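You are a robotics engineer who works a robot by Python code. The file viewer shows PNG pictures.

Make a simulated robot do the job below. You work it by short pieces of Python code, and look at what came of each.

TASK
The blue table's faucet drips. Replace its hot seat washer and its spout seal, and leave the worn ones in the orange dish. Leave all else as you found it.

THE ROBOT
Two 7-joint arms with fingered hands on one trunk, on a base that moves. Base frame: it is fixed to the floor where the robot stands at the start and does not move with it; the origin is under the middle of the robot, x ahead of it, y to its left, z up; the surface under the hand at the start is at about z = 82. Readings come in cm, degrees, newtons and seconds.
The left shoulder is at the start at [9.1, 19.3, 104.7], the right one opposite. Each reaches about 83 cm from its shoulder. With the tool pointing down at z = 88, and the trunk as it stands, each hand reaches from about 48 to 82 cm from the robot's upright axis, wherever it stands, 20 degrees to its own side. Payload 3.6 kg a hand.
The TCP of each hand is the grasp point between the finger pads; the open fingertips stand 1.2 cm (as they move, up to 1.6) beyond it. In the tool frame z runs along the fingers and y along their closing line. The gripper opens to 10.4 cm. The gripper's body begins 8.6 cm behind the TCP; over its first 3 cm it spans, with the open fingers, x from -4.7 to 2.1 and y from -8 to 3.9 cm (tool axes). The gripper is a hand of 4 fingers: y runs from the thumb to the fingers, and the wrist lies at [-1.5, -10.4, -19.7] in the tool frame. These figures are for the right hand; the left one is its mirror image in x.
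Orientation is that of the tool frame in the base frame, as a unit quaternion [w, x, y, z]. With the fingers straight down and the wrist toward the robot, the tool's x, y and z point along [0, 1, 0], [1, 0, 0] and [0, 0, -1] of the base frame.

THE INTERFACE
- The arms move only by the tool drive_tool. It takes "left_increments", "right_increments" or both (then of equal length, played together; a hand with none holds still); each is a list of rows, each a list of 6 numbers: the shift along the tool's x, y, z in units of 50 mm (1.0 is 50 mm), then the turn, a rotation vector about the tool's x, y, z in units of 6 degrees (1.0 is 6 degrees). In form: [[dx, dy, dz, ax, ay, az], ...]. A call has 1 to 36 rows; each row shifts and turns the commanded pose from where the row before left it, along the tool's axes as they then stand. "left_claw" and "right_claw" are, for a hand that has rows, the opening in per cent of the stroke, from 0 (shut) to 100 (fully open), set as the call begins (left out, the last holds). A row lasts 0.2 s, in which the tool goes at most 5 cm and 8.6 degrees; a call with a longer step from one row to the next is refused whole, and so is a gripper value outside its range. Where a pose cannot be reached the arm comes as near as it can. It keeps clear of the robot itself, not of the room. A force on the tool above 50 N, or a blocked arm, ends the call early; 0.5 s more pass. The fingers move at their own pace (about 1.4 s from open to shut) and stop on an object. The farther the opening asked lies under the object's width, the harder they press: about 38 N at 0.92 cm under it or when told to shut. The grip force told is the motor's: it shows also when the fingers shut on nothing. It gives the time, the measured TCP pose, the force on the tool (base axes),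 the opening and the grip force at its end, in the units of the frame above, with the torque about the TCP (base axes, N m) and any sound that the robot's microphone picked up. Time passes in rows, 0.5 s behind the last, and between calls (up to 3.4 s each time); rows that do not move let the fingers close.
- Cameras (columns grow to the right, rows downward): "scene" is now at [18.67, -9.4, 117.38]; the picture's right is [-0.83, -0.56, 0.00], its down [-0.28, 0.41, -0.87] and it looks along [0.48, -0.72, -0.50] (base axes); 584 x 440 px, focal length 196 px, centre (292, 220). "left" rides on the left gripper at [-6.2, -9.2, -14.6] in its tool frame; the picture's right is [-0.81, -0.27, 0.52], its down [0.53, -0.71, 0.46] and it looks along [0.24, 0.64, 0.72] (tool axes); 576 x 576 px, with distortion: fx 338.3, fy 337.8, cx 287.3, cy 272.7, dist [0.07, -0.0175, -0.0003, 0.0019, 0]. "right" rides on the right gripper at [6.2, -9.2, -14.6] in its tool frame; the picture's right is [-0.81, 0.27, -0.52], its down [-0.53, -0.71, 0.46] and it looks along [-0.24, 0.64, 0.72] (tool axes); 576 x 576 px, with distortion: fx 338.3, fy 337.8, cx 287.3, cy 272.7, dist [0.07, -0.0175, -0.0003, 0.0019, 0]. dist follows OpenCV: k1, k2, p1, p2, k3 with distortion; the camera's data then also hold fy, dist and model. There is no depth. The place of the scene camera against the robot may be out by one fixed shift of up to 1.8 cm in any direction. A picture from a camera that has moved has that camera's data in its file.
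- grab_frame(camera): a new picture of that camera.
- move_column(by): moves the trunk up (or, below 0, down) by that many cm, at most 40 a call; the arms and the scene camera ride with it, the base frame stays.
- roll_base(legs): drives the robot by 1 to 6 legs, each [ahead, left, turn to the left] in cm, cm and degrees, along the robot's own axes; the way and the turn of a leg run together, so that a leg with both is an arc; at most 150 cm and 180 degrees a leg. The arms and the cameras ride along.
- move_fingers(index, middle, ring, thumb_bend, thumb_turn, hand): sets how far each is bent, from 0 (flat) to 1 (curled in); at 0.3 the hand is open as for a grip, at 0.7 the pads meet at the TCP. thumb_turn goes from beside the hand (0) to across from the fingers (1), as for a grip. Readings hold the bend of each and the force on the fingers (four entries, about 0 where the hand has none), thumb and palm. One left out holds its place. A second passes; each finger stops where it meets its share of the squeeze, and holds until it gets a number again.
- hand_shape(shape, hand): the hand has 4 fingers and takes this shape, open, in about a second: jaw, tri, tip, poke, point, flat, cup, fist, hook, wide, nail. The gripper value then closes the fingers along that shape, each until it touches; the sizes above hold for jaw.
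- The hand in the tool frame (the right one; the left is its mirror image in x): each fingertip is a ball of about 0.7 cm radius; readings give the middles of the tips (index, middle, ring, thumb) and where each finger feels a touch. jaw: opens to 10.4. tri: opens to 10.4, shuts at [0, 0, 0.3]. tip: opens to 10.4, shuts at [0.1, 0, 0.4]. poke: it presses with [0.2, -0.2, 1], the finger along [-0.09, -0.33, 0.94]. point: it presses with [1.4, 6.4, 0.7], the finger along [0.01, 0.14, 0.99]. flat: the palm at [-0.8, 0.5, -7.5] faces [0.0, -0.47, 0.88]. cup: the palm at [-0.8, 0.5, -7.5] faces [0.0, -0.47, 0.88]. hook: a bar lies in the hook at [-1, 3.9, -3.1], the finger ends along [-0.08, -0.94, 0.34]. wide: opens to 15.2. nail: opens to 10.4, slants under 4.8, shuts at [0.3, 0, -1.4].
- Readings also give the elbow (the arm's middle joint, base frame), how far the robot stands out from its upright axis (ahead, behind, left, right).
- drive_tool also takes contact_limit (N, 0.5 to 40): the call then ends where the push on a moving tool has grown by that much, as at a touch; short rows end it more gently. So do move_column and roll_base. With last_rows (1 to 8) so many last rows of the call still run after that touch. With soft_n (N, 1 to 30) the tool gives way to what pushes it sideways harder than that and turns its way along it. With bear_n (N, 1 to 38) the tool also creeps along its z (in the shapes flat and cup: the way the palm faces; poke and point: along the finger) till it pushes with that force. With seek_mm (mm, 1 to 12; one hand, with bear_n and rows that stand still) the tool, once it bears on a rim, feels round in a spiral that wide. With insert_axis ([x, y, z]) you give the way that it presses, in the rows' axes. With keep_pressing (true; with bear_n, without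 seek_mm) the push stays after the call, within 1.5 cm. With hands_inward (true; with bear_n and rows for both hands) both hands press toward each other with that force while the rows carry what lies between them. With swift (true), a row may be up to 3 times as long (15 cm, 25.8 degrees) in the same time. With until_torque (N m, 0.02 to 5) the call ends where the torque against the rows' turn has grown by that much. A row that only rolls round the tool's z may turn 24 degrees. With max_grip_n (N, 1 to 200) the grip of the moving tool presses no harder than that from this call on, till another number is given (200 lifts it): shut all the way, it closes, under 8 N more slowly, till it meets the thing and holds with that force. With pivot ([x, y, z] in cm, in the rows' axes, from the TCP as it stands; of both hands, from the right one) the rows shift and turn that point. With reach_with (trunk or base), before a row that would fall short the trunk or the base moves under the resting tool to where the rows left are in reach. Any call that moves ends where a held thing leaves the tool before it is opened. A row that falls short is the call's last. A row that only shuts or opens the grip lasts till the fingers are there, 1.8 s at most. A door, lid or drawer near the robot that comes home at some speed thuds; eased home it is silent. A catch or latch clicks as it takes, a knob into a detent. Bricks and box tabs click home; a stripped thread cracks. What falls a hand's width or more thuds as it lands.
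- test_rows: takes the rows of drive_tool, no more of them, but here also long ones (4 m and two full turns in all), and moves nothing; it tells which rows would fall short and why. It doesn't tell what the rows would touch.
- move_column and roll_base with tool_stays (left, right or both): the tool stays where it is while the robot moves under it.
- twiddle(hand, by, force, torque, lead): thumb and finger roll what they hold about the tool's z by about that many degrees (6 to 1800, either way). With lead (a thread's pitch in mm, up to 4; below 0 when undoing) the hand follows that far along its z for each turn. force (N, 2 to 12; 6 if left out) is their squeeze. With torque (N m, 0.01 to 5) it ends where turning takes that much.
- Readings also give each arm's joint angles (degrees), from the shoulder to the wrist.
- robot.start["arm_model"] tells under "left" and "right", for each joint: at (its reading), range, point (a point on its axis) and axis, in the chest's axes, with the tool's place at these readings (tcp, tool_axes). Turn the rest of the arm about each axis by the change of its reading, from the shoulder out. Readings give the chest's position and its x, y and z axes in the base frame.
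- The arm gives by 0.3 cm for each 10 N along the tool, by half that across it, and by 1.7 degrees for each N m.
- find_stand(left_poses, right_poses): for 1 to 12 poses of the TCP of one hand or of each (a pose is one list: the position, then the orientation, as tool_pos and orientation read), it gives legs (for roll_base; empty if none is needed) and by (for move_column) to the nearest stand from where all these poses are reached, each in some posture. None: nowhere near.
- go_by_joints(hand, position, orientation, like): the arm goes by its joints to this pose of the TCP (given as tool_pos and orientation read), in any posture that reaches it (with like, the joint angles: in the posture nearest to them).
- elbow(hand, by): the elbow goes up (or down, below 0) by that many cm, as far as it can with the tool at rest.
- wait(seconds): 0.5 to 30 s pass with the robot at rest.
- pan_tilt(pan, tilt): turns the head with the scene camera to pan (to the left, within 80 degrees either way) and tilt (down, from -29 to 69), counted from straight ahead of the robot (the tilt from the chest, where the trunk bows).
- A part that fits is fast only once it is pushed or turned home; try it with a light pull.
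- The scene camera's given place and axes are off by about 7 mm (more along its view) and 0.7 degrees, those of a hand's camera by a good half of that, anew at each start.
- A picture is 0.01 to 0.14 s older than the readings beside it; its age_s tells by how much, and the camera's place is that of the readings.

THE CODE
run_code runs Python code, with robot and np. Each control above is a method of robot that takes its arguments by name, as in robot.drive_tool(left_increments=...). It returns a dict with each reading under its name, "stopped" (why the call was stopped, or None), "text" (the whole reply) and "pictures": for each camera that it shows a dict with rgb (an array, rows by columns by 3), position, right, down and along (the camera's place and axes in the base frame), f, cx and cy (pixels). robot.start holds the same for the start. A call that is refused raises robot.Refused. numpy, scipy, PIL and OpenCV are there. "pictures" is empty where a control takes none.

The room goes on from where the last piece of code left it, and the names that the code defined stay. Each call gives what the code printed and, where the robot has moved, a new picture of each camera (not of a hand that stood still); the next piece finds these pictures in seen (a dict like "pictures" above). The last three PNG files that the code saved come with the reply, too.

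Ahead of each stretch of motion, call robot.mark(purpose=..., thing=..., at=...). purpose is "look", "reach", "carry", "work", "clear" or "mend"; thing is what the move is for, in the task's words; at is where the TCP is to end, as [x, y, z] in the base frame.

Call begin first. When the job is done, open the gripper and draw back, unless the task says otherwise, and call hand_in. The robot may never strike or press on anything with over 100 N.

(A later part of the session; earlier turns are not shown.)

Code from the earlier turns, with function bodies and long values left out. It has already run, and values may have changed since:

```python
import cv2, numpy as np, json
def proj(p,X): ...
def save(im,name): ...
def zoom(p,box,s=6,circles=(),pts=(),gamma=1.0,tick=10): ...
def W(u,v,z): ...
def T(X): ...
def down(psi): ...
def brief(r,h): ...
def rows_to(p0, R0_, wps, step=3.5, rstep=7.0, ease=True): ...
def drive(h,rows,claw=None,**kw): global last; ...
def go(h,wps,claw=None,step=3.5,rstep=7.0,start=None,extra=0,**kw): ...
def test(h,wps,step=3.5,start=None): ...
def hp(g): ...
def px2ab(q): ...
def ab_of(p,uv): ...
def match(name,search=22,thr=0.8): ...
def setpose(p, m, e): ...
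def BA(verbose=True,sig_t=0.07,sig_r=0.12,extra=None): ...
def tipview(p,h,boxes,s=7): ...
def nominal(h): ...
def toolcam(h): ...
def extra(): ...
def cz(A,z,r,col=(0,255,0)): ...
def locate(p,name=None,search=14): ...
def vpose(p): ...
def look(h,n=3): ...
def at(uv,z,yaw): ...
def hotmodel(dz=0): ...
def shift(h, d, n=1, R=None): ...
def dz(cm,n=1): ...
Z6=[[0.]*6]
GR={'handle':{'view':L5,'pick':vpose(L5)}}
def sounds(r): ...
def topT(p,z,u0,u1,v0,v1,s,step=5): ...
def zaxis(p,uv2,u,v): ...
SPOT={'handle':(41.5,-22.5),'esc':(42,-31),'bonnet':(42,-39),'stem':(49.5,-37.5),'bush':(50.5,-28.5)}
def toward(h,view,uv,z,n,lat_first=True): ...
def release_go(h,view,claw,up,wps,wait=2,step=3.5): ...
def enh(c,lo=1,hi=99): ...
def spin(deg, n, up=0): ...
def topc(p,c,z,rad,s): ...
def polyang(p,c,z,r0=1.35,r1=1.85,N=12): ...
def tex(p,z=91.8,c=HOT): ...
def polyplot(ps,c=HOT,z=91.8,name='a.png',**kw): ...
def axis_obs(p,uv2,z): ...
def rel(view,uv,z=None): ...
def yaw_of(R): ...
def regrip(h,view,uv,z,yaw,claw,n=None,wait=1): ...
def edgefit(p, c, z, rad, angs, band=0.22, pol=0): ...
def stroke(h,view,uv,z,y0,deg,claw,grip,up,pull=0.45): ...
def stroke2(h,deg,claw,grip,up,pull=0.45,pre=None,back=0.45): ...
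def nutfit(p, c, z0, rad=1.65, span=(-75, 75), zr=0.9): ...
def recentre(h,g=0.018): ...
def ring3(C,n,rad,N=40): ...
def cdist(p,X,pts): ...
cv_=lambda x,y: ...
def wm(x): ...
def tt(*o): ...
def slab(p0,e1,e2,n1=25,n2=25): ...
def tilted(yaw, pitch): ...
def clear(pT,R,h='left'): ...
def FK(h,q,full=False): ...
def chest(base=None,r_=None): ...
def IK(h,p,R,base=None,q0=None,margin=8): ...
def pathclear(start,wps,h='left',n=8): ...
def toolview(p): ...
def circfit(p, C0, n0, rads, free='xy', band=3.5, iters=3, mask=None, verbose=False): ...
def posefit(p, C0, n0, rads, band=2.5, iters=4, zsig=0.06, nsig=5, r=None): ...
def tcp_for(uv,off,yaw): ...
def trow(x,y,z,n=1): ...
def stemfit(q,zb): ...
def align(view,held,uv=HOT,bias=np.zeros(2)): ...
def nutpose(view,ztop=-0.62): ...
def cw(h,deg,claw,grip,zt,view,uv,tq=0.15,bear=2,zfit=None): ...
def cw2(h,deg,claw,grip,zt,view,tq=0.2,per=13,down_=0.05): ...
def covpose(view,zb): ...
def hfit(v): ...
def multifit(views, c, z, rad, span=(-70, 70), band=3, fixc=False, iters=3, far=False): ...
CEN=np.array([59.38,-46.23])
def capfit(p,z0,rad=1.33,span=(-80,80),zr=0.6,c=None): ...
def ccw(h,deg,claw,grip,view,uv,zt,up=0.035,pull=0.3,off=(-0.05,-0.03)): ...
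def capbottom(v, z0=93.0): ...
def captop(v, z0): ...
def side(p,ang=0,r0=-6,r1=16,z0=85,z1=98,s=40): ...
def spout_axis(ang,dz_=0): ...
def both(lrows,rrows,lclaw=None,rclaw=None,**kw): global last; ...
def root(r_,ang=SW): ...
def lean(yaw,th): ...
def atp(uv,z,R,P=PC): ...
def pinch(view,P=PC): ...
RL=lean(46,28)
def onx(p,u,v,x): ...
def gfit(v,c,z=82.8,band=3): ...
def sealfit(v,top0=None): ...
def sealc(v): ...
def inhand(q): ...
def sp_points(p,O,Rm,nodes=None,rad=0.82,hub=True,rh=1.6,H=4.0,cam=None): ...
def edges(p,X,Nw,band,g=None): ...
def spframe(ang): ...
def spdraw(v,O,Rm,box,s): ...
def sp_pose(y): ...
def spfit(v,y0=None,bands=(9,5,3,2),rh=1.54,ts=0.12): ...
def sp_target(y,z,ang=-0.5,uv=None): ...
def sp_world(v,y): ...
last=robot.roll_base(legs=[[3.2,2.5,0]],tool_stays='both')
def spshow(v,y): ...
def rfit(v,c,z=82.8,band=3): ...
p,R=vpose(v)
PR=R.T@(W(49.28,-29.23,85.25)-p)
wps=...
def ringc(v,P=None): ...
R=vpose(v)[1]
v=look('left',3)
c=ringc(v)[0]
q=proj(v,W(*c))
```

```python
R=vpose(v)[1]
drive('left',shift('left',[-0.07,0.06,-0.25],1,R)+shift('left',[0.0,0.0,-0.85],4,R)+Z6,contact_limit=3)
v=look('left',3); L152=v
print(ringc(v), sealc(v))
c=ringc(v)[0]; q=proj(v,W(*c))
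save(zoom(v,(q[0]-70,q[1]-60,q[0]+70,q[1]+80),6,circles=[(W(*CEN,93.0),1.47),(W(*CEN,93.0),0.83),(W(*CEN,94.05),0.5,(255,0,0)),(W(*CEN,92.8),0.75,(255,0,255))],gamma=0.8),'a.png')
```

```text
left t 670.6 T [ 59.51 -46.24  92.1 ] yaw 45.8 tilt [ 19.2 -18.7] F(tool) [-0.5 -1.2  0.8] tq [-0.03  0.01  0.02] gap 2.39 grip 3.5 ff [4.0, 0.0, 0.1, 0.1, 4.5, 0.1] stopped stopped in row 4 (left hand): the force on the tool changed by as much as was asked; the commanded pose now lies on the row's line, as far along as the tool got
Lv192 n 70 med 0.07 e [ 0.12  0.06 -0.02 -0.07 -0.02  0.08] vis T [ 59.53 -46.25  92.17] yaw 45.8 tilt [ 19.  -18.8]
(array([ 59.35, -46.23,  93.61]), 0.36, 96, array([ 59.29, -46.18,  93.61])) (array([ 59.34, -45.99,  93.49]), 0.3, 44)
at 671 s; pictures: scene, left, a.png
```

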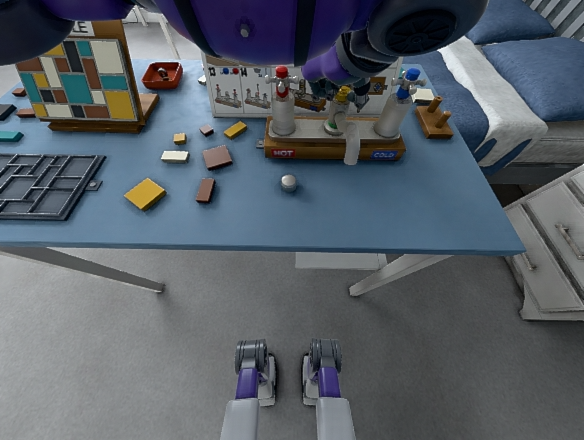

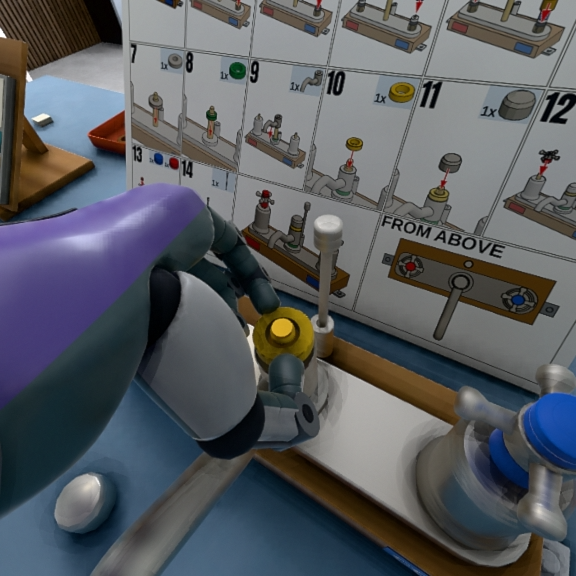

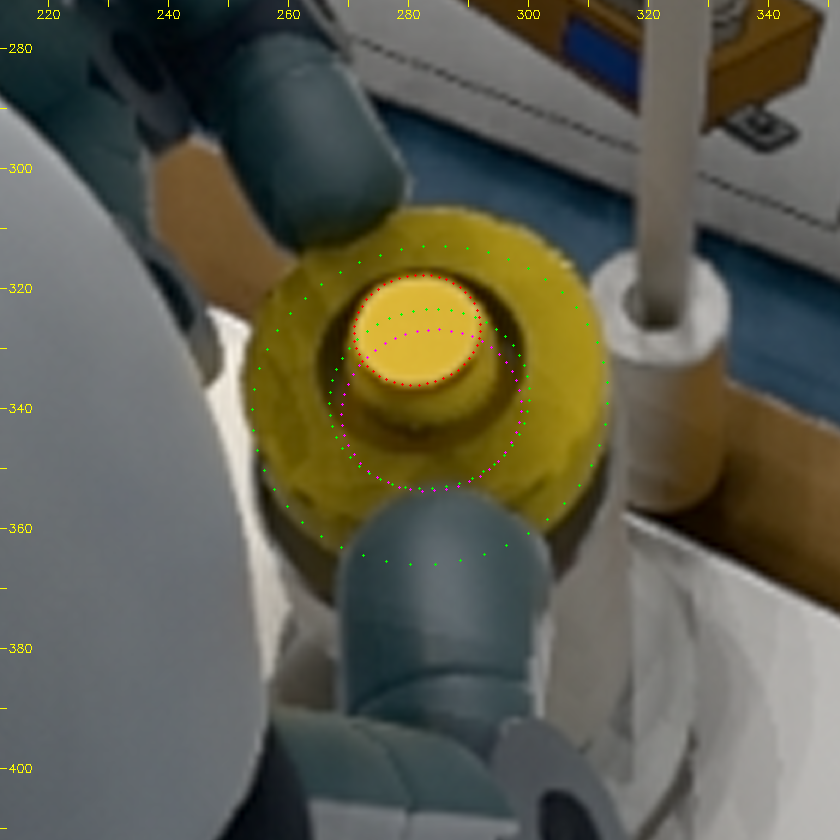

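```python
print(last['left_force'] if 'left_force' in last else [k for k in last])
R=vpose(v)[1]
drive('left',shift('left',[0.04,-0.02,-0.1],1,R)+shift('left',[0.0,0.0,-0.6],4,R)+Z6,contact_limit=3.5)
v=look('left',3); L153=v
print(ringc(v), sealc(v))
c=ringc(v)[0]; q=proj(v,W(*c))
save(zoom(v,(q[0]-70,q[1]-60,q[0]+70,q[1]+80),6,circles=[(W(*CEN,93.0),1.47),(W(*CEN,93.0),0.83),(W(*CEN,94.05),0.5,(255,0,0)),(W(*CEN,92.8),0.75,(255,0,255))],gamma=0.8),'a.png')
```

```text
['stopped', 'text', 'clock', 'left_tool_pos', 'left_orientation', 'left_contact_force', 'left_ft_torque', 'left_finger_gap', 'left_grip_force', 'left_shape', 'left_bend', 'left_finger forces', 'left_fingertips', 'left_touch', 'left_joint angles', 'left_elbow', 'right_tool_pos', 'right_orientation', 'right_contact_force', 'right_ft_torque', 'right_finger_gap', 'right_grip_force', 'right_shape', 'right_bend', 'right_finger forces', 'right_fingertips', 'right_joint angles', 'right_elbow', "left joints allow a turn about the tool's z of", 'trunk travel left (down, up)', 'robot x, y, heading', 'stands out', 'chest position', 'chest axes', 'head pan, tilt', 'stopped in row 4 (left hand)', 'pictures']
left t 672.5 T [ 59.49 -46.3   91.62] yaw 45.8 tilt [ 19.2 -18.7] F(tool) [-1.4 -0.7 -2. ] tq [-0.03  0.    0.  ] gap 2.33 grip 5.0 ff [6.1, 0.0, 0.0, 0.0, 6.5, 0.1] stopped stopped in row 6 (left hand): the force on the tool changed by as much as was asked; the commanded pose now lies on the row's line, as far along as the tool got
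Lv193 n 66 med 0.07 e [ 0.15 -0.02 -0.07 -0.11 -0.06  0.04] vis T [ 59.52 -46.24  91.71] yaw 45.8 tilt [ 19.1 -18.8]
(array([ 59.33, -46.23,  93.15]), 0.45, 85, array([ 59.28, -46.18,  93.15])) (array([ 59.37, -45.91,  93.03]), 0.49, 46)
at 672 s; pictures: scene, left, a.png
```

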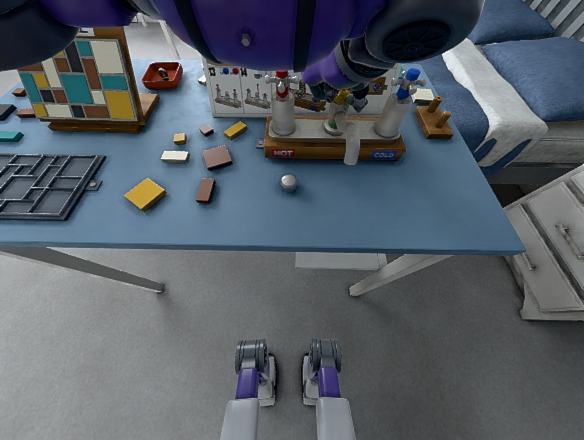

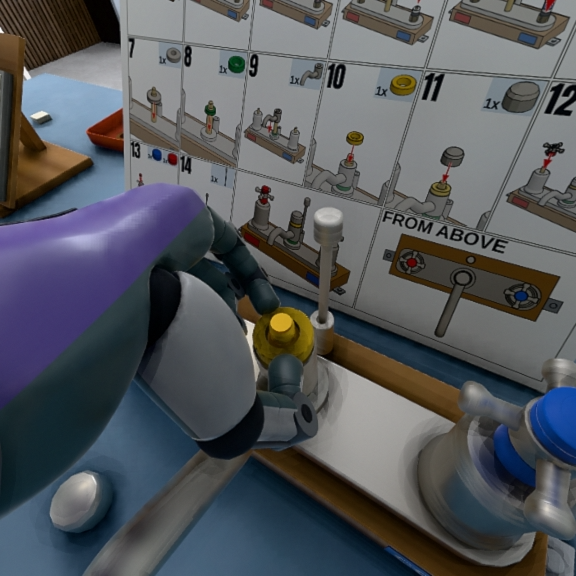

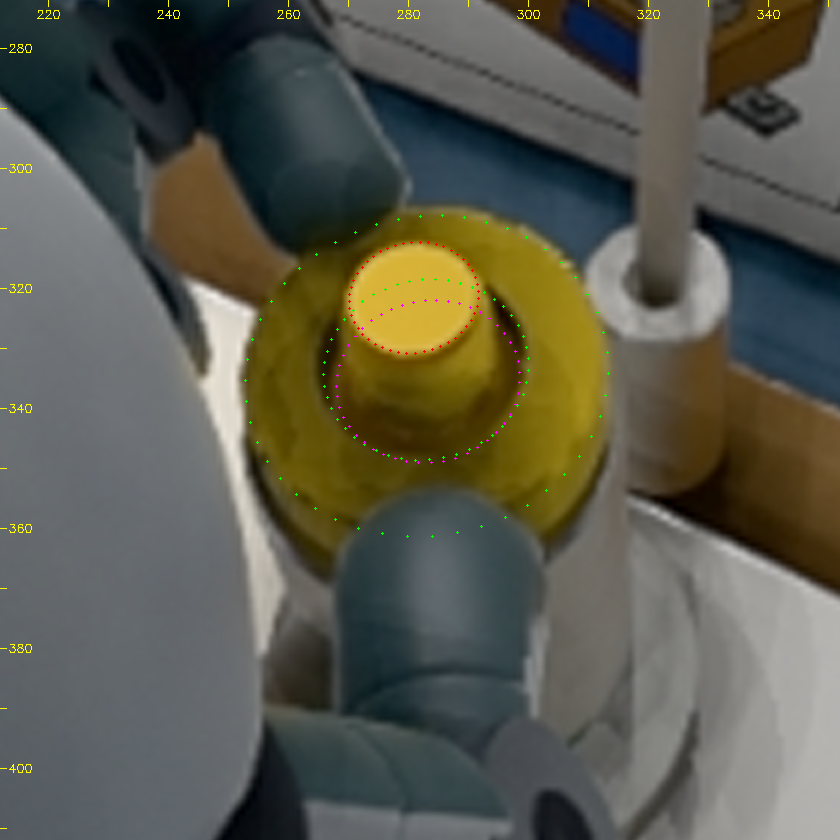

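```python
for k,vv in GR['cap'].items():
    try: print(k,T(vpose(vv)[0]).round(2),round(yaw_of(vpose(vv)[1]),1), vv['read'].get('left_finger_gap'))
    except Exception as e: print(k,vv)
print(SPOT)
# cap on table from the current view
q=proj(v,W(48.4,-37.1,83.74)); print(q)
save(zoom(v,(q[0]-60,q[1]-60,q[0]+60,q[1]+60),6,circles=[(W(48.4,-37.1,83.74),1.3),(W(48.4,-37.1,82.0),1.46,(255,0,0))],gamma=0.8),'a.png')
```

```text
view [ 59.43 -46.22  94.17] -35.0 2.06
free [ 59.39 -46.27  95.37] -33.2 2.34
turned 1586
held [ 59.33 -46.23  98.96] -33.3 2.34
put [ 48.43 -37.1   83.36] -46.0 2.36
{'handle': (41.5, -22.5), 'esc': (42, -31), 'bonnet': (41.8, -38.5), 'stem': (49.5, -37.5), 'bush': (50.5, -28.5), 'cap': (48.5, -37.0), 'ring': (49.5, -29.0)}
[ 73.03362689 498.52408379]
at 672 s; pictures: a.png
```

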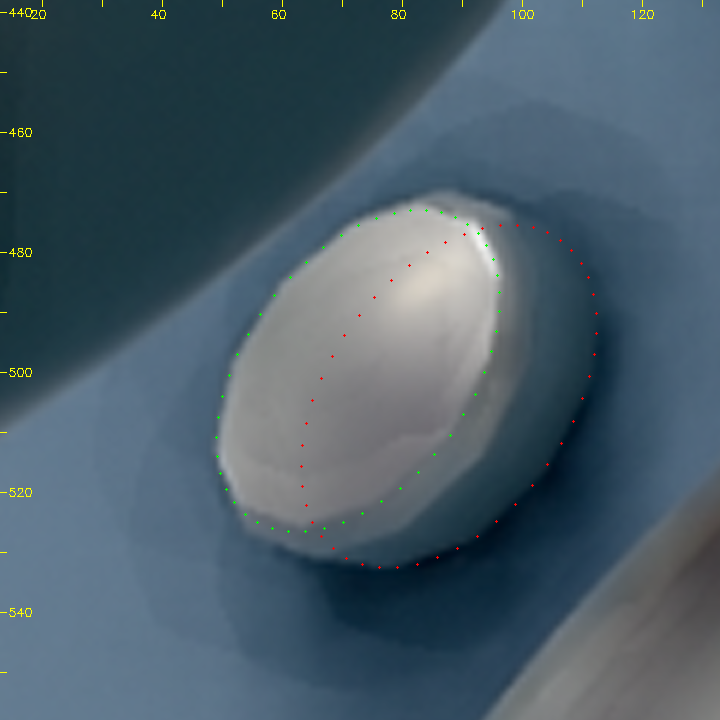

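```python
CAP=(48.42,-37.1)
p,R=vpose(v)
wps=[(p+[0,0,2.2],R),(p+[0,0,6.8],R),(W(54.5,-42.2,99.0),lean(5,14)),(W(49.5,-38,98.5),down(-36)),(W(*CAP,96.5),down(-40))]
test('left',wps,start=vpose(v))
robot.mark(purpose='clear',thing='yellow ring of the spout',at=[float(x) for x in p+[0,0,6.8]])
drive('left',Z6*2+rows_to(p,R,[(p+[0,0,1.5],R),(p+[0,0,4.5],R)],step=2.0),claw=38,max_grip_n=5)
v=look('left',3); L154=v
q=proj(v,W(*CEN,93))
save(zoom(v,(q[0]-70,q[1]-70,q[0]+70,q[1]+70),6,circles=[(W(*CEN,93.0),1.47),(W(*CEN,93.0),0.83),(W(*CEN,94.05),0.5,(255,0,0))],gamma=0.8),'a.png')
```

```text
every row is in reach
left fingertips at the last pose, as now bent (base frame): [[42.9, -46.0, 97.7], [42.2, -43.7, 102.0], [43.4, -42.4, 102.8], [40.3, -43.0, 97.9]]
left t 674.9 T [ 59.44 -46.06  96.24] yaw 45.8 tilt [ 19.2 -18.7] F(tool) [ 0.5  0.9 -0.1] tq [-0.02  0.02  0.01] gap 4.0 grip 0.0 ff [0.0, 0.0, 0.1, 0.0, 0.1, 0.0] stopped None
Lv194 n 79 med 0.08 e [ 0.18 -0.06  0.07 -0.06 -0.    0.02] vis T [ 59.54 -46.15  96.31] yaw 45.8 tilt [ 19.  -18.8]
at 675 s; pictures: scene, left, a.png
```

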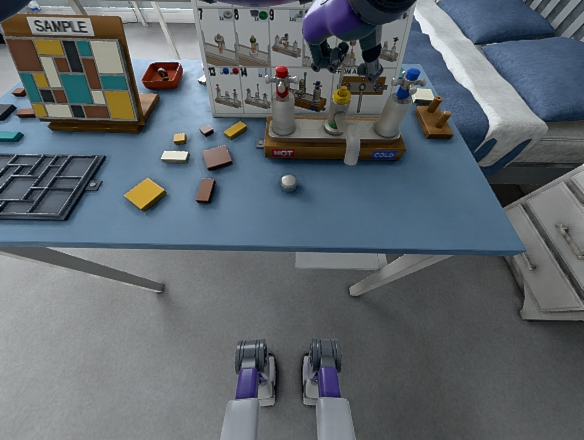

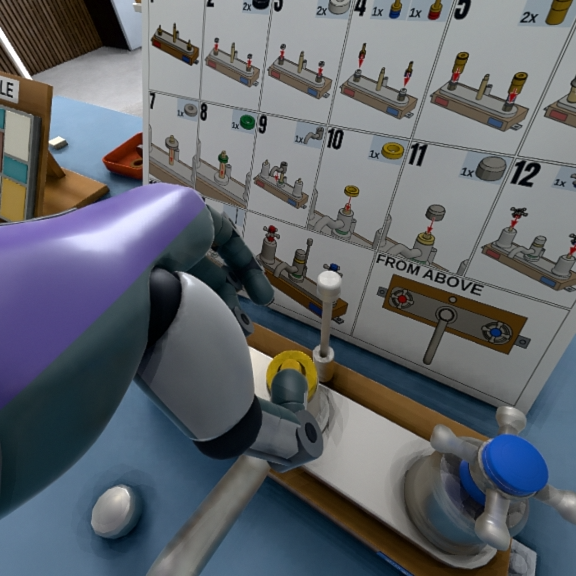

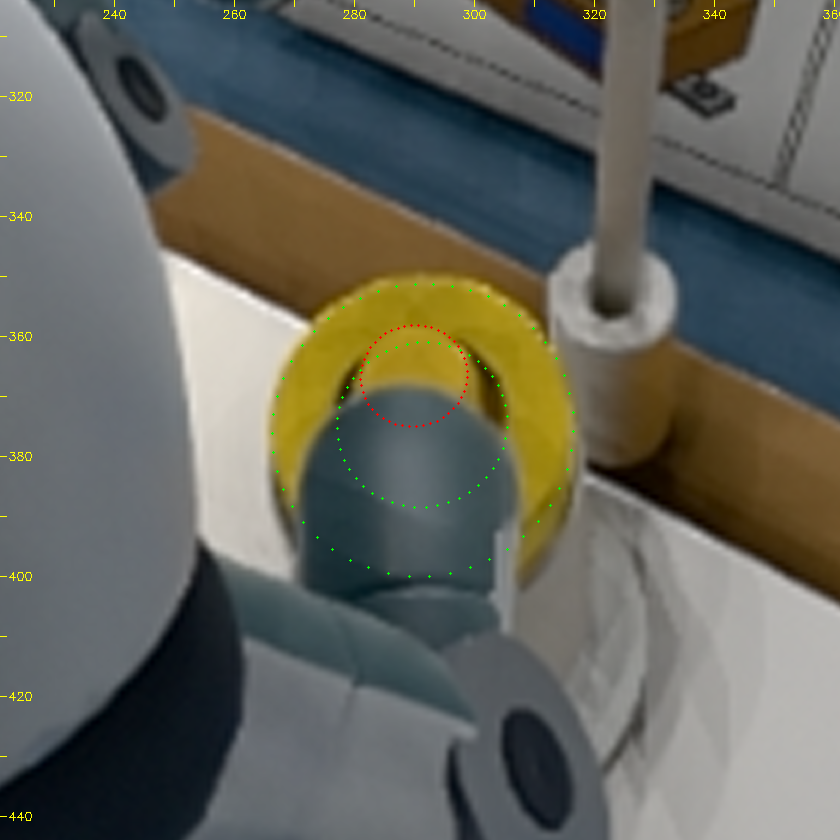

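```python
robot.mark(purpose='reach',thing='spout cap',at=[float(x) for x in W(*CAP,83.35)])
wps=[(W(58.3,-45.3,99.0),lean(40,26)),(W(54.5,-42.2,99.3),lean(5,14)),(W(49.5,-38,98.5),down(-36)),(W(*CAP,96.5),down(-40))]
go('left',wps,start=vpose(v))
v=look('left',3); L155=v
q=proj(v,W(*CEN,93))
save(zoom(v,(q[0]-60,q[1]-60,q[0]+60,q[1]+60),7,circles=[(W(*CEN,93.0),1.47),(W(*CEN,92.2),1.47,(0,255,255)),(W(*CEN,94.05),0.5,(255,0,0))],gamma=0.8),'a.png')
```

```text
left t 678.3 T [ 48.45 -37.03  96.34] yaw -40.2 tilt [ 0.4 -0. ] F(tool) [-0.3  0.7 -0.7] tq [-0.03  0.02  0.01] gap 4.0 grip 0.1 ff [0.0, 0.1, 0.0, 0.2, 0.0, 0.0] stopped None
Lv195 n 53 med 0.04 e [-0.03  0.04  0.09 -0.   -0.02  0.03] vis T [ 48.45 -37.02  96.32] yaw -40.3 tilt [ 0.4 -0. ]
at 678 s; pictures: scene, left, a.png
```

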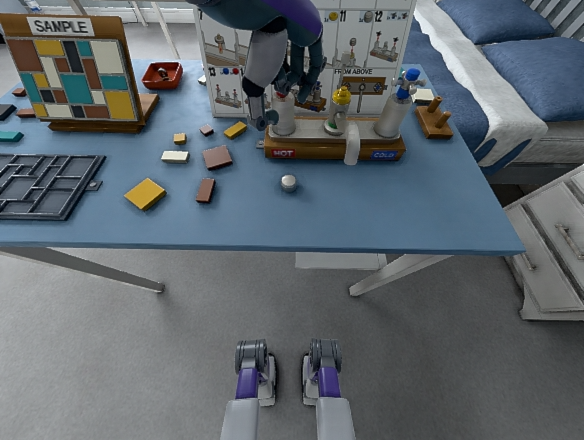

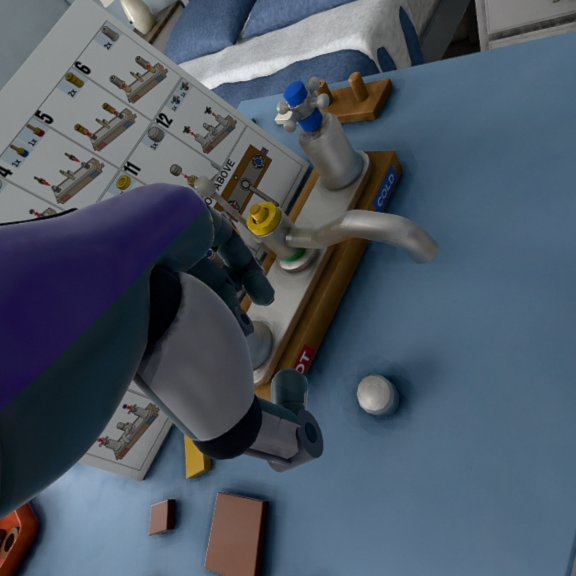

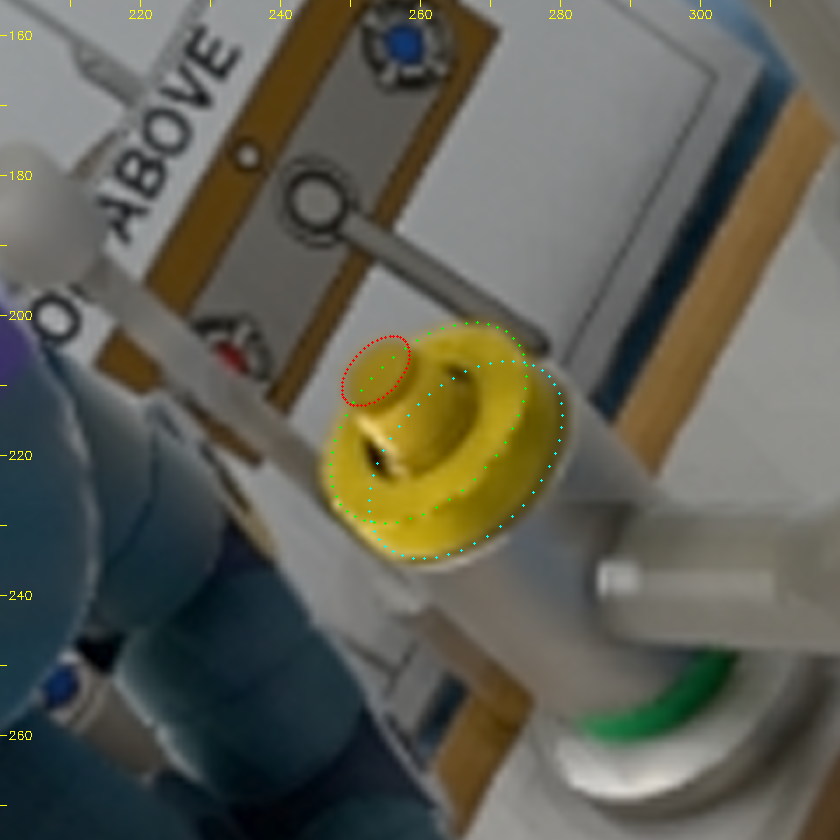

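```python
last=robot.hand_shape(shape='tip',hand='left'); brief(last,'left')
tc=tcp_for(CAP,(-0.08,-0.03),-40); print(tc)
go('left',[(W(*tc,86.0),down(-40))],claw=41,start=vpose(v),step=3.0)
v=look('left',3); L156=v
q=proj(v,W(*CAP,83.74))
save(zoom(v,(q[0]-70,q[1]-70,q[0]+70,q[1]+70),6,circles=[(W(*CAP,83.74),1.3),(W(*CAP,82.0),1.46,(255,0,0))],gamma=0.8),'a.png')
print(last['left_fingertips'])
```

```text
left t 679.2 T [ 48.42 -36.99  96.38] yaw -40.2 tilt [ 0.3 -0.1] F(tool) [ 0.4  0.3 -0.4] tq [ 0.01 -0.03 -0.02] gap 9.66 grip 0.0 ff [0.1, 0.0, 0.0, 0.1, 0.0, 0.0] stopped None
[ 48.49440434 -37.05800007]
left t 680.7 T [ 48.36 -37.15  85.65] yaw -39.7 tilt [-0.1 -0.1] F(tool) [ 0.3 -0.   0.2] tq [-0.01 -0.02  0.01] gap 4.61 grip 0.9 ff [0.0, 0.1, 0.1, 0.0, 0.0, 0.1] stopped None
Lv196 n 20 med 0.09 e [ 0.1  -0.   -0.03  0.06  0.    0.05] vis T [ 48.38 -37.15  85.7 ] yaw -39.7 tilt [-0.1  0.1]
[[0.06, 2.66, 0.39], [0.76, -0.3, -4.68], [2.53, -0.67, -5.65], [-0.02, -3.43, 0.39]]
at 681 s; pictures: scene, left, a.png
```

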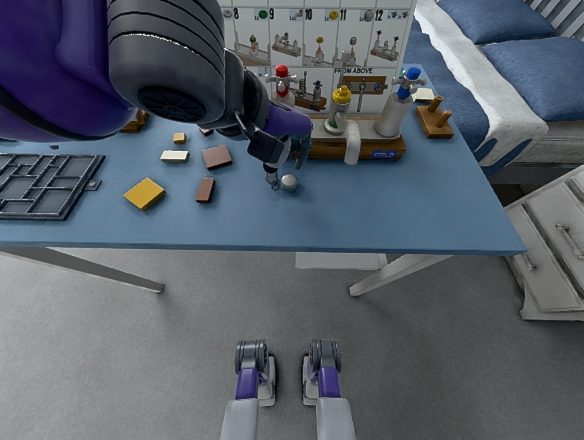

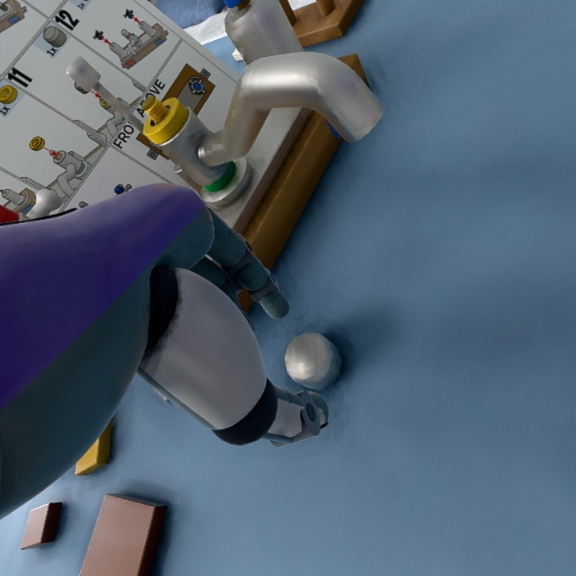

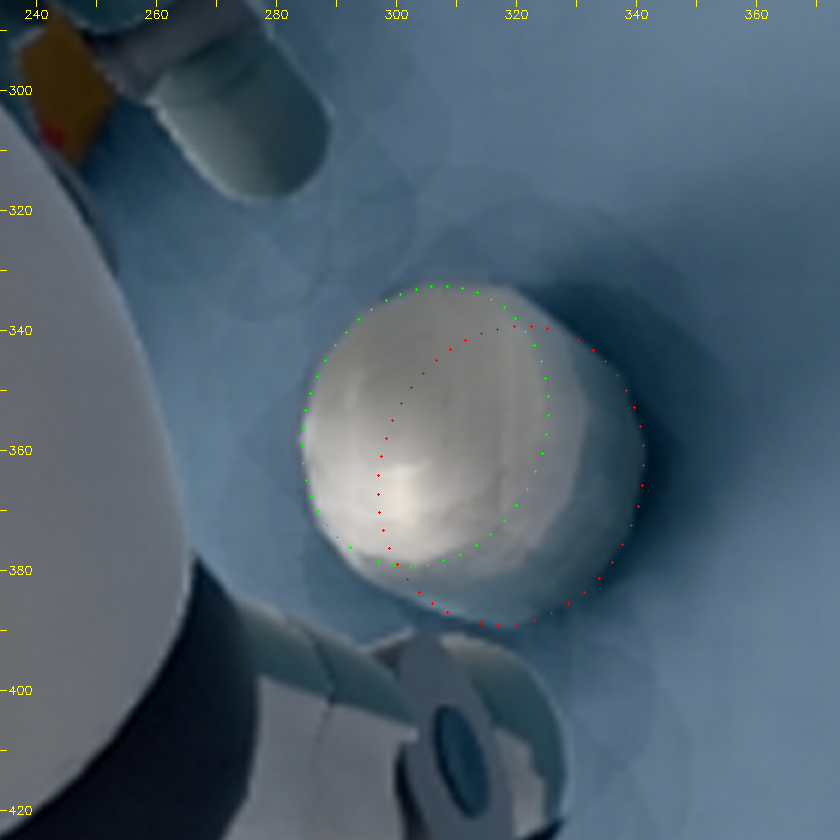

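```python
drive('left',toward('left',v,(48.44,-37.09),83.38,3)+Z6,contact_limit=5)
v=look('left',2); L157=v
print(last['left_fingertips'])
q=proj(v,W(*CAP,83.74))
save(zoom(v,(q[0]-70,q[1]-70,q[0]+70,q[1]+70),6,circles=[(W(*CAP,83.74),1.3),(W(*CAP,82.0),1.46,(255,0,0))],gamma=0.8),'a.png')
print(rel(v,CAP,83.0))
```

```text
left t 682.0 T [ 48.52 -37.13  83.59] yaw -39.7 tilt [-0.1 -0.1] F(tool) [ 1.5 -1.  -0. ] tq [0.   0.   0.01] gap 4.38 grip 0.1 ff [0.0, 0.0, 0.1, 0.0, 0.0, 0.1] stopped None
Lv197 n 17 med 0.19 e [ 0.05  0.08 -0.05  0.04  0.01 -0.02] vis T [ 48.34 -37.08  83.64] yaw -39.7 tilt [-0.2  0.1]
[[-0.01, 2.75, 0.44], [0.91, -0.42, -4.64], [2.54, -0.67, -5.52], [-0.02, -3.01, 0.3]]
[0.04 0.07 0.64]
at 682 s; pictures: scene, left, a.png
```

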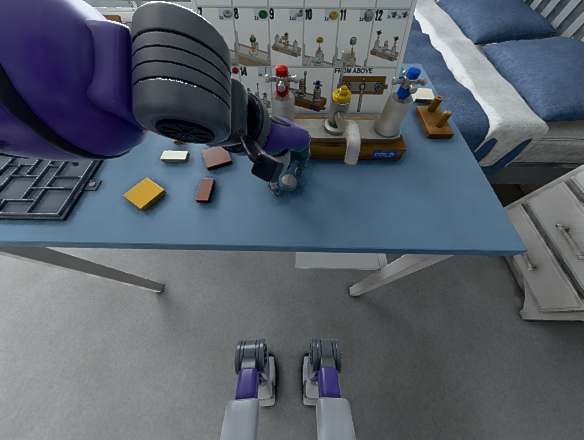

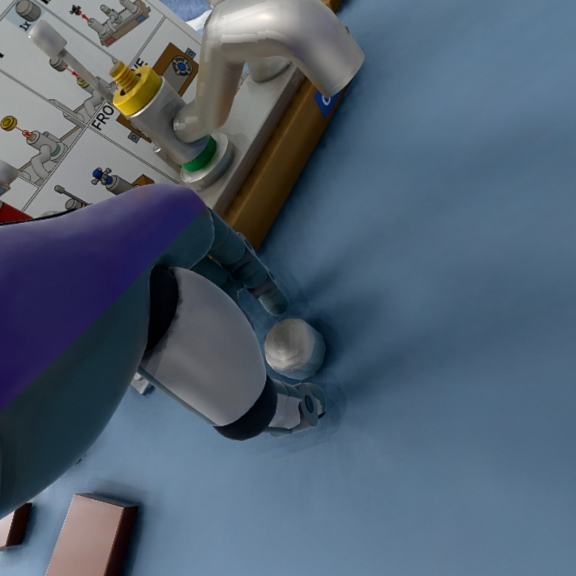

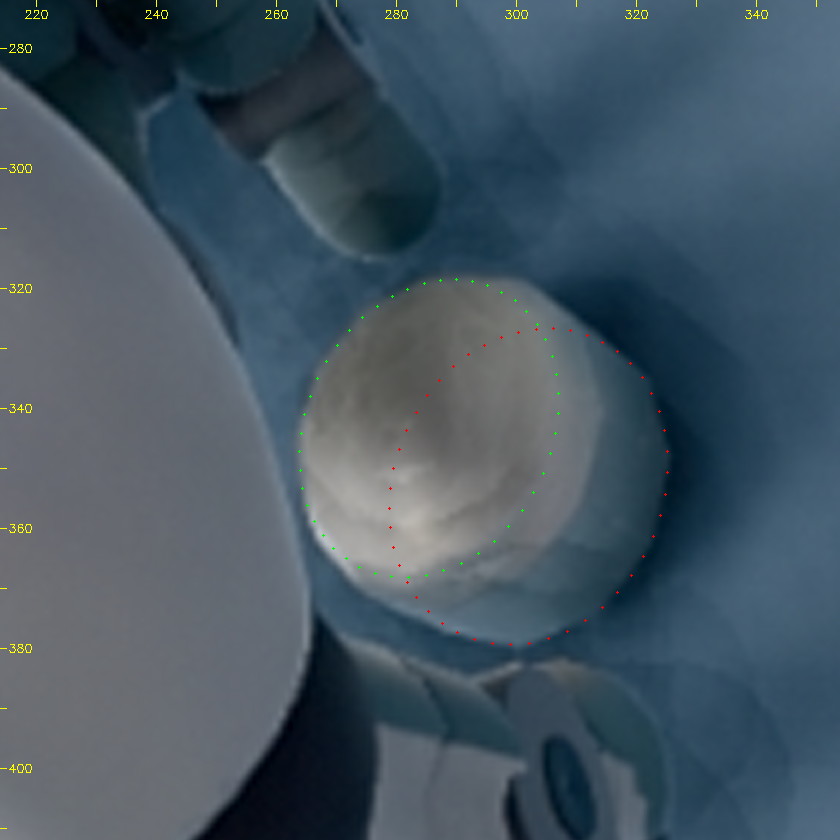

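```python
drive('left',shift('left',[0.07,0.0,-0.22],1,vpose(v)[1])+Z6*4,claw=0,max_grip_n=13)
v=look('left',2); L158=v
print(last['left_fingertips'], last.get('left_touch'))
q=proj(v,W(*CAP,83.74))
g=GR['cap']['put']
save(np.hstack([zoom(v,(230,280,360,410),6,circles=[(W(*CAP,83.74),1.3),(W(*CAP,82.0),1.46,(255,0,0))],gamma=0.8),zoom(g,(230,280,360,410),6,circles=[(W(*CAP,83.74),1.3),(W(*CAP,82.0),1.46,(255,0,0))],gamma=0.8)]),'a.png')
print(rel(v,CAP,82.0))
```

```text
left t 683.4 T [ 48.51 -37.03  83.4 ] yaw -39.7 tilt [-0.2  0. ] F(tool) [-0.2  0.5  0.8] tq [ 0.    0.01 -0.  ] gap 2.52 grip 12.7 ff [9.6, 0.0, 0.0, 0.1, 9.6, 0.1] stopped None
Lv198 n 17 med 0.15 e [-0.01  0.   -0.    0.03 -0.03  0.01] vis T [ 48.43 -37.08  83.42] yaw -39.7 tilt [-0.1  0.1]
[[-0.07, 1.87, 0.42], [0.76, -0.41, -4.94], [2.52, -0.64, -5.69], [-0.03, -1.94, 0.27]] [[-0.02, 1.54, 0.38], None, None, [-0.08, -1.36, 0.37]]
[-0.02  0.01  1.42]
at 683 s; pictures: scene, left, a.png
```

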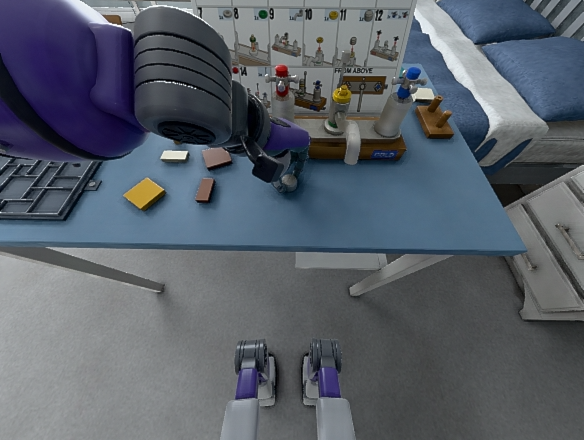

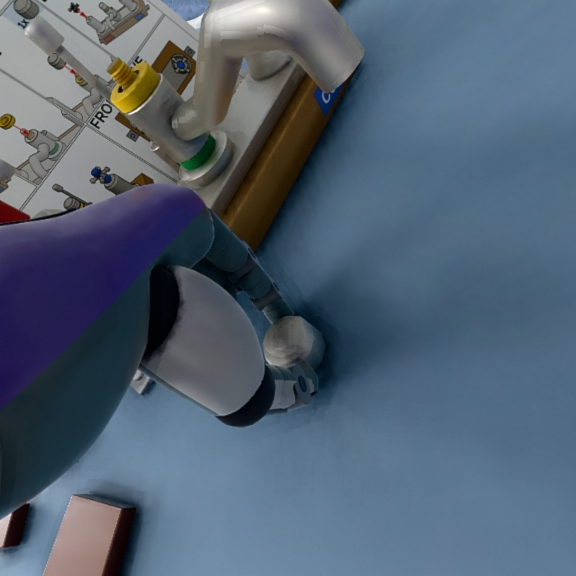

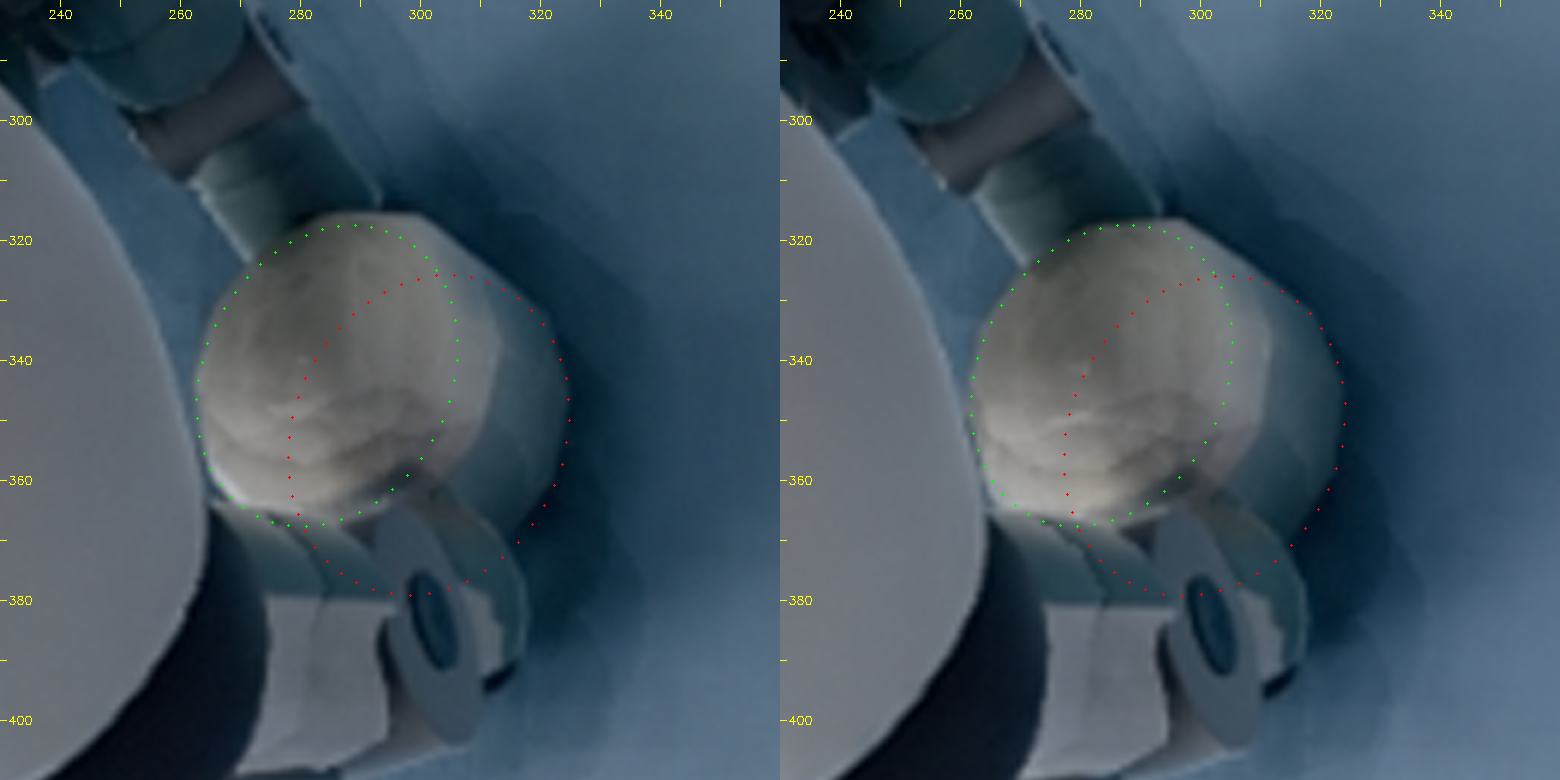

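```python
tc=tcp_for(CEN,(-0.04,0.08),-33); print(tc)
robot.mark(purpose='carry',thing='spout cap',at=[float(x) for x in W(*tc,94.95)])
p,R=vpose(v)
wps=[(p+[0,0,2.5],R),(W(48.8,-37.4,93),down(-38)),(W(51,-39.3,97.6),down(-36)),(W(58.2,-45.3,98),down(-33)),(W(*tc,97.2),down(-33)),(W(*tc,96.0),down(-33))]
test('left',wps,start=vpose(v))
go('left',wps,start=vpose(v),step=3.0)
v=look('left',3); L159=v
print(last['left_fingertips'], last.get('left_touch'))
g=GR['cap']['free']
def capv(v,box=(230,280,360,410)):
    p,R=vpose(v); 
    return zoom(v,box,6,circles=[(W(*CEN,p[2]+0.33),1.3),(W(*CEN,p[2]-1.41),1.46,(255,0,0)),(W(*CEN,93.0),1.47,(0,255,255))],gamma=0.8)
save(np.hstack([capv(v),capv(g)]),'a.png')
print(rel(v,CEN,93.0))
```

```text
[ 59.33469192 -46.15288205]
every row is in reach
left fingertips at the last pose, as now bent (base frame): [[52.6, -56.6, 95.6], [51.5, -54.4, 100.9], [52.4, -52.9, 101.7], [49.8, -53.9, 95.7]]
left t 686.1 T [ 59.39 -46.06  96.07] yaw -33.2 tilt [-0.  -0.2] F(tool) [ 0.8  0.2 -0.1] tq [0.02 0.01 0.03] gap 2.57 grip 12.9 ff [12.3, 0.1, 0.0, 0.0, 12.3, 0.1] stopped None
Lv199 n 46 med 0.06 e [-0.03  0.07  0.14  0.02 -0.03  0.06] vis T [ 59.37 -46.05  96.03] yaw -33.1 tilt [-0.1 -0.1]
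[[-0.04, 1.9, 0.38], [0.93, -0.33, -5.88], [2.61, -0.51, -6.57], [-0.07, -1.88, 0.23]] [[0.03, 1.52, 0.4], None, None, [0.02, -1.46, 0.25]]
[-0.14  0.11  3.03]
at 686 s; pictures: scene, left, a.png
```

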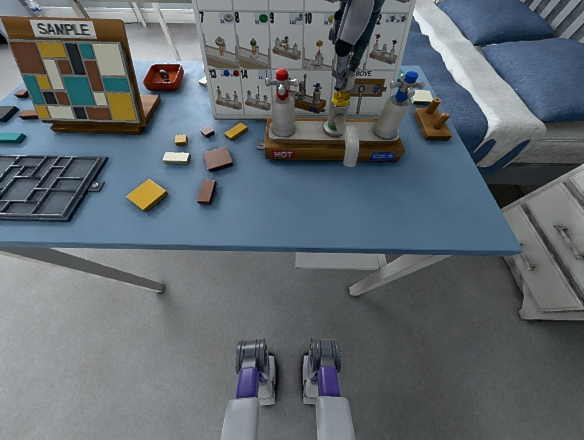

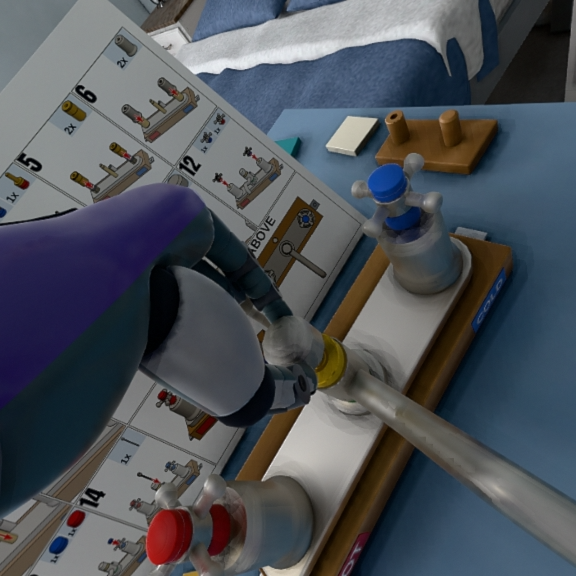

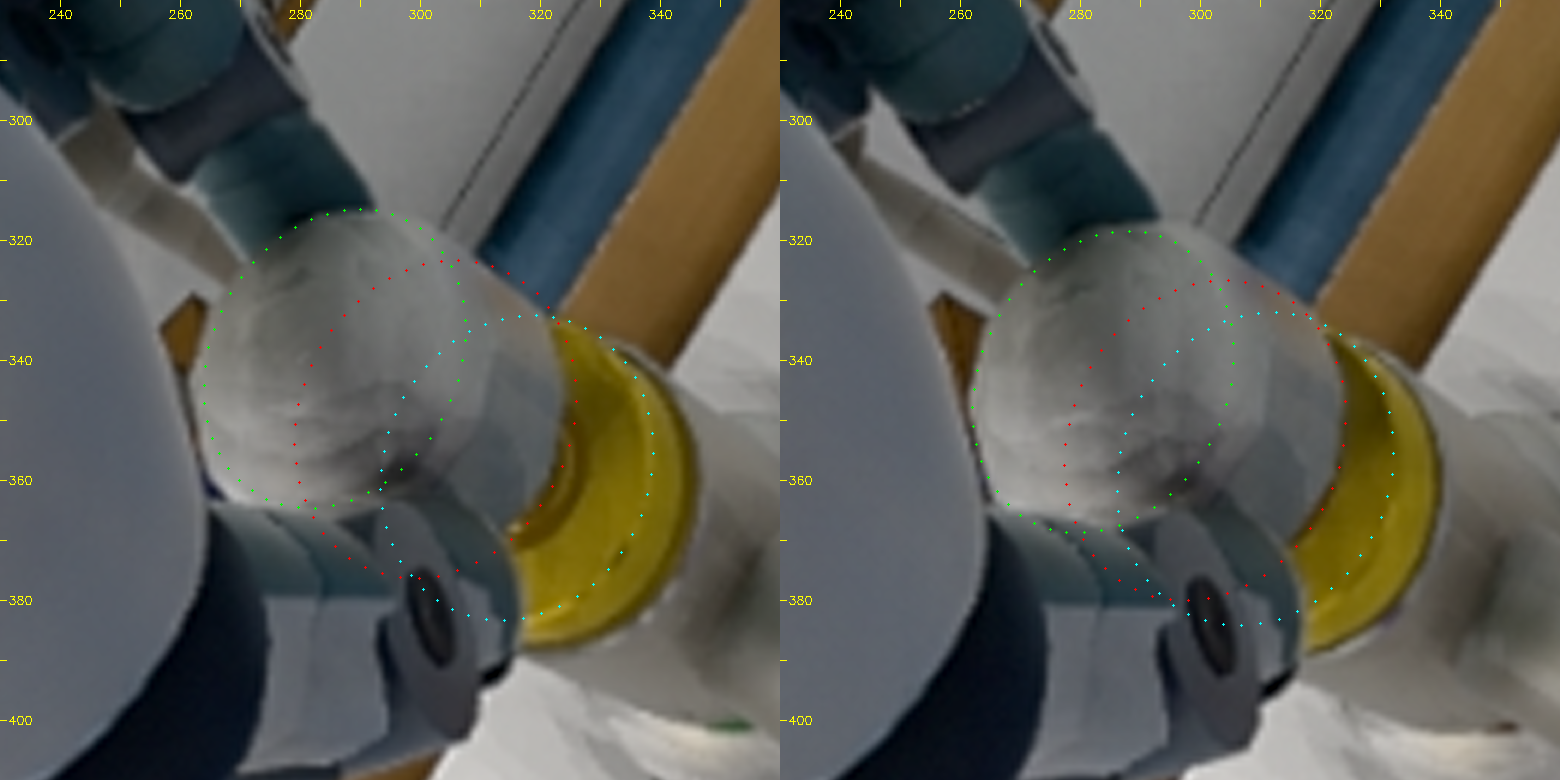

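```python
R=vpose(v)[1]
drive('left',shift('left',[0.0,-0.10,-0.3],1,R)+shift('left',[0.0,0.0,-0.9],4,R)+Z6,contact_limit=3)
v=look('left',3); L160=v
print(last['left_fingertips'], last.get('left_touch'))
save(np.hstack([capv(v),capv(g)]),'a.png')
print(rel(v,CEN,93.0))
```

```text
left t 687.9 T [ 59.43 -46.22  94.95] yaw -33.2 tilt [ 0.1 -0.2] F(tool) [ 0.5 -1.2 -0.1] tq [ 0.02 -0.03 -0.05] gap 2.62 grip 13.1 ff [11.8, 0.0, 0.1, 0.0, 12.6, 0.0] stopped stopped in row 6 (left hand): the force on the tool changed by as much as was asked; the commanded pose now lies on the row's line, as far along as the tool got
Lv200 n 45 med 0.06 e [ 0.07  0.15  0.07 -0.07 -0.01 -0.03] vis T [ 59.35 -46.18  95.01] yaw -33.1 tilt [ 0.  -0.1]
[[0.06, 1.8, 0.22], [0.93, -0.33, -5.88], [2.61, -0.51, -6.57], [0.02, -1.96, 0.31]] [[-0.06, 1.37, 0.26], None, None, [0.05, -1.47, 0.26]]
[-0.02  0.05  2.01]
at 688 s; pictures: scene, left, a.png
```

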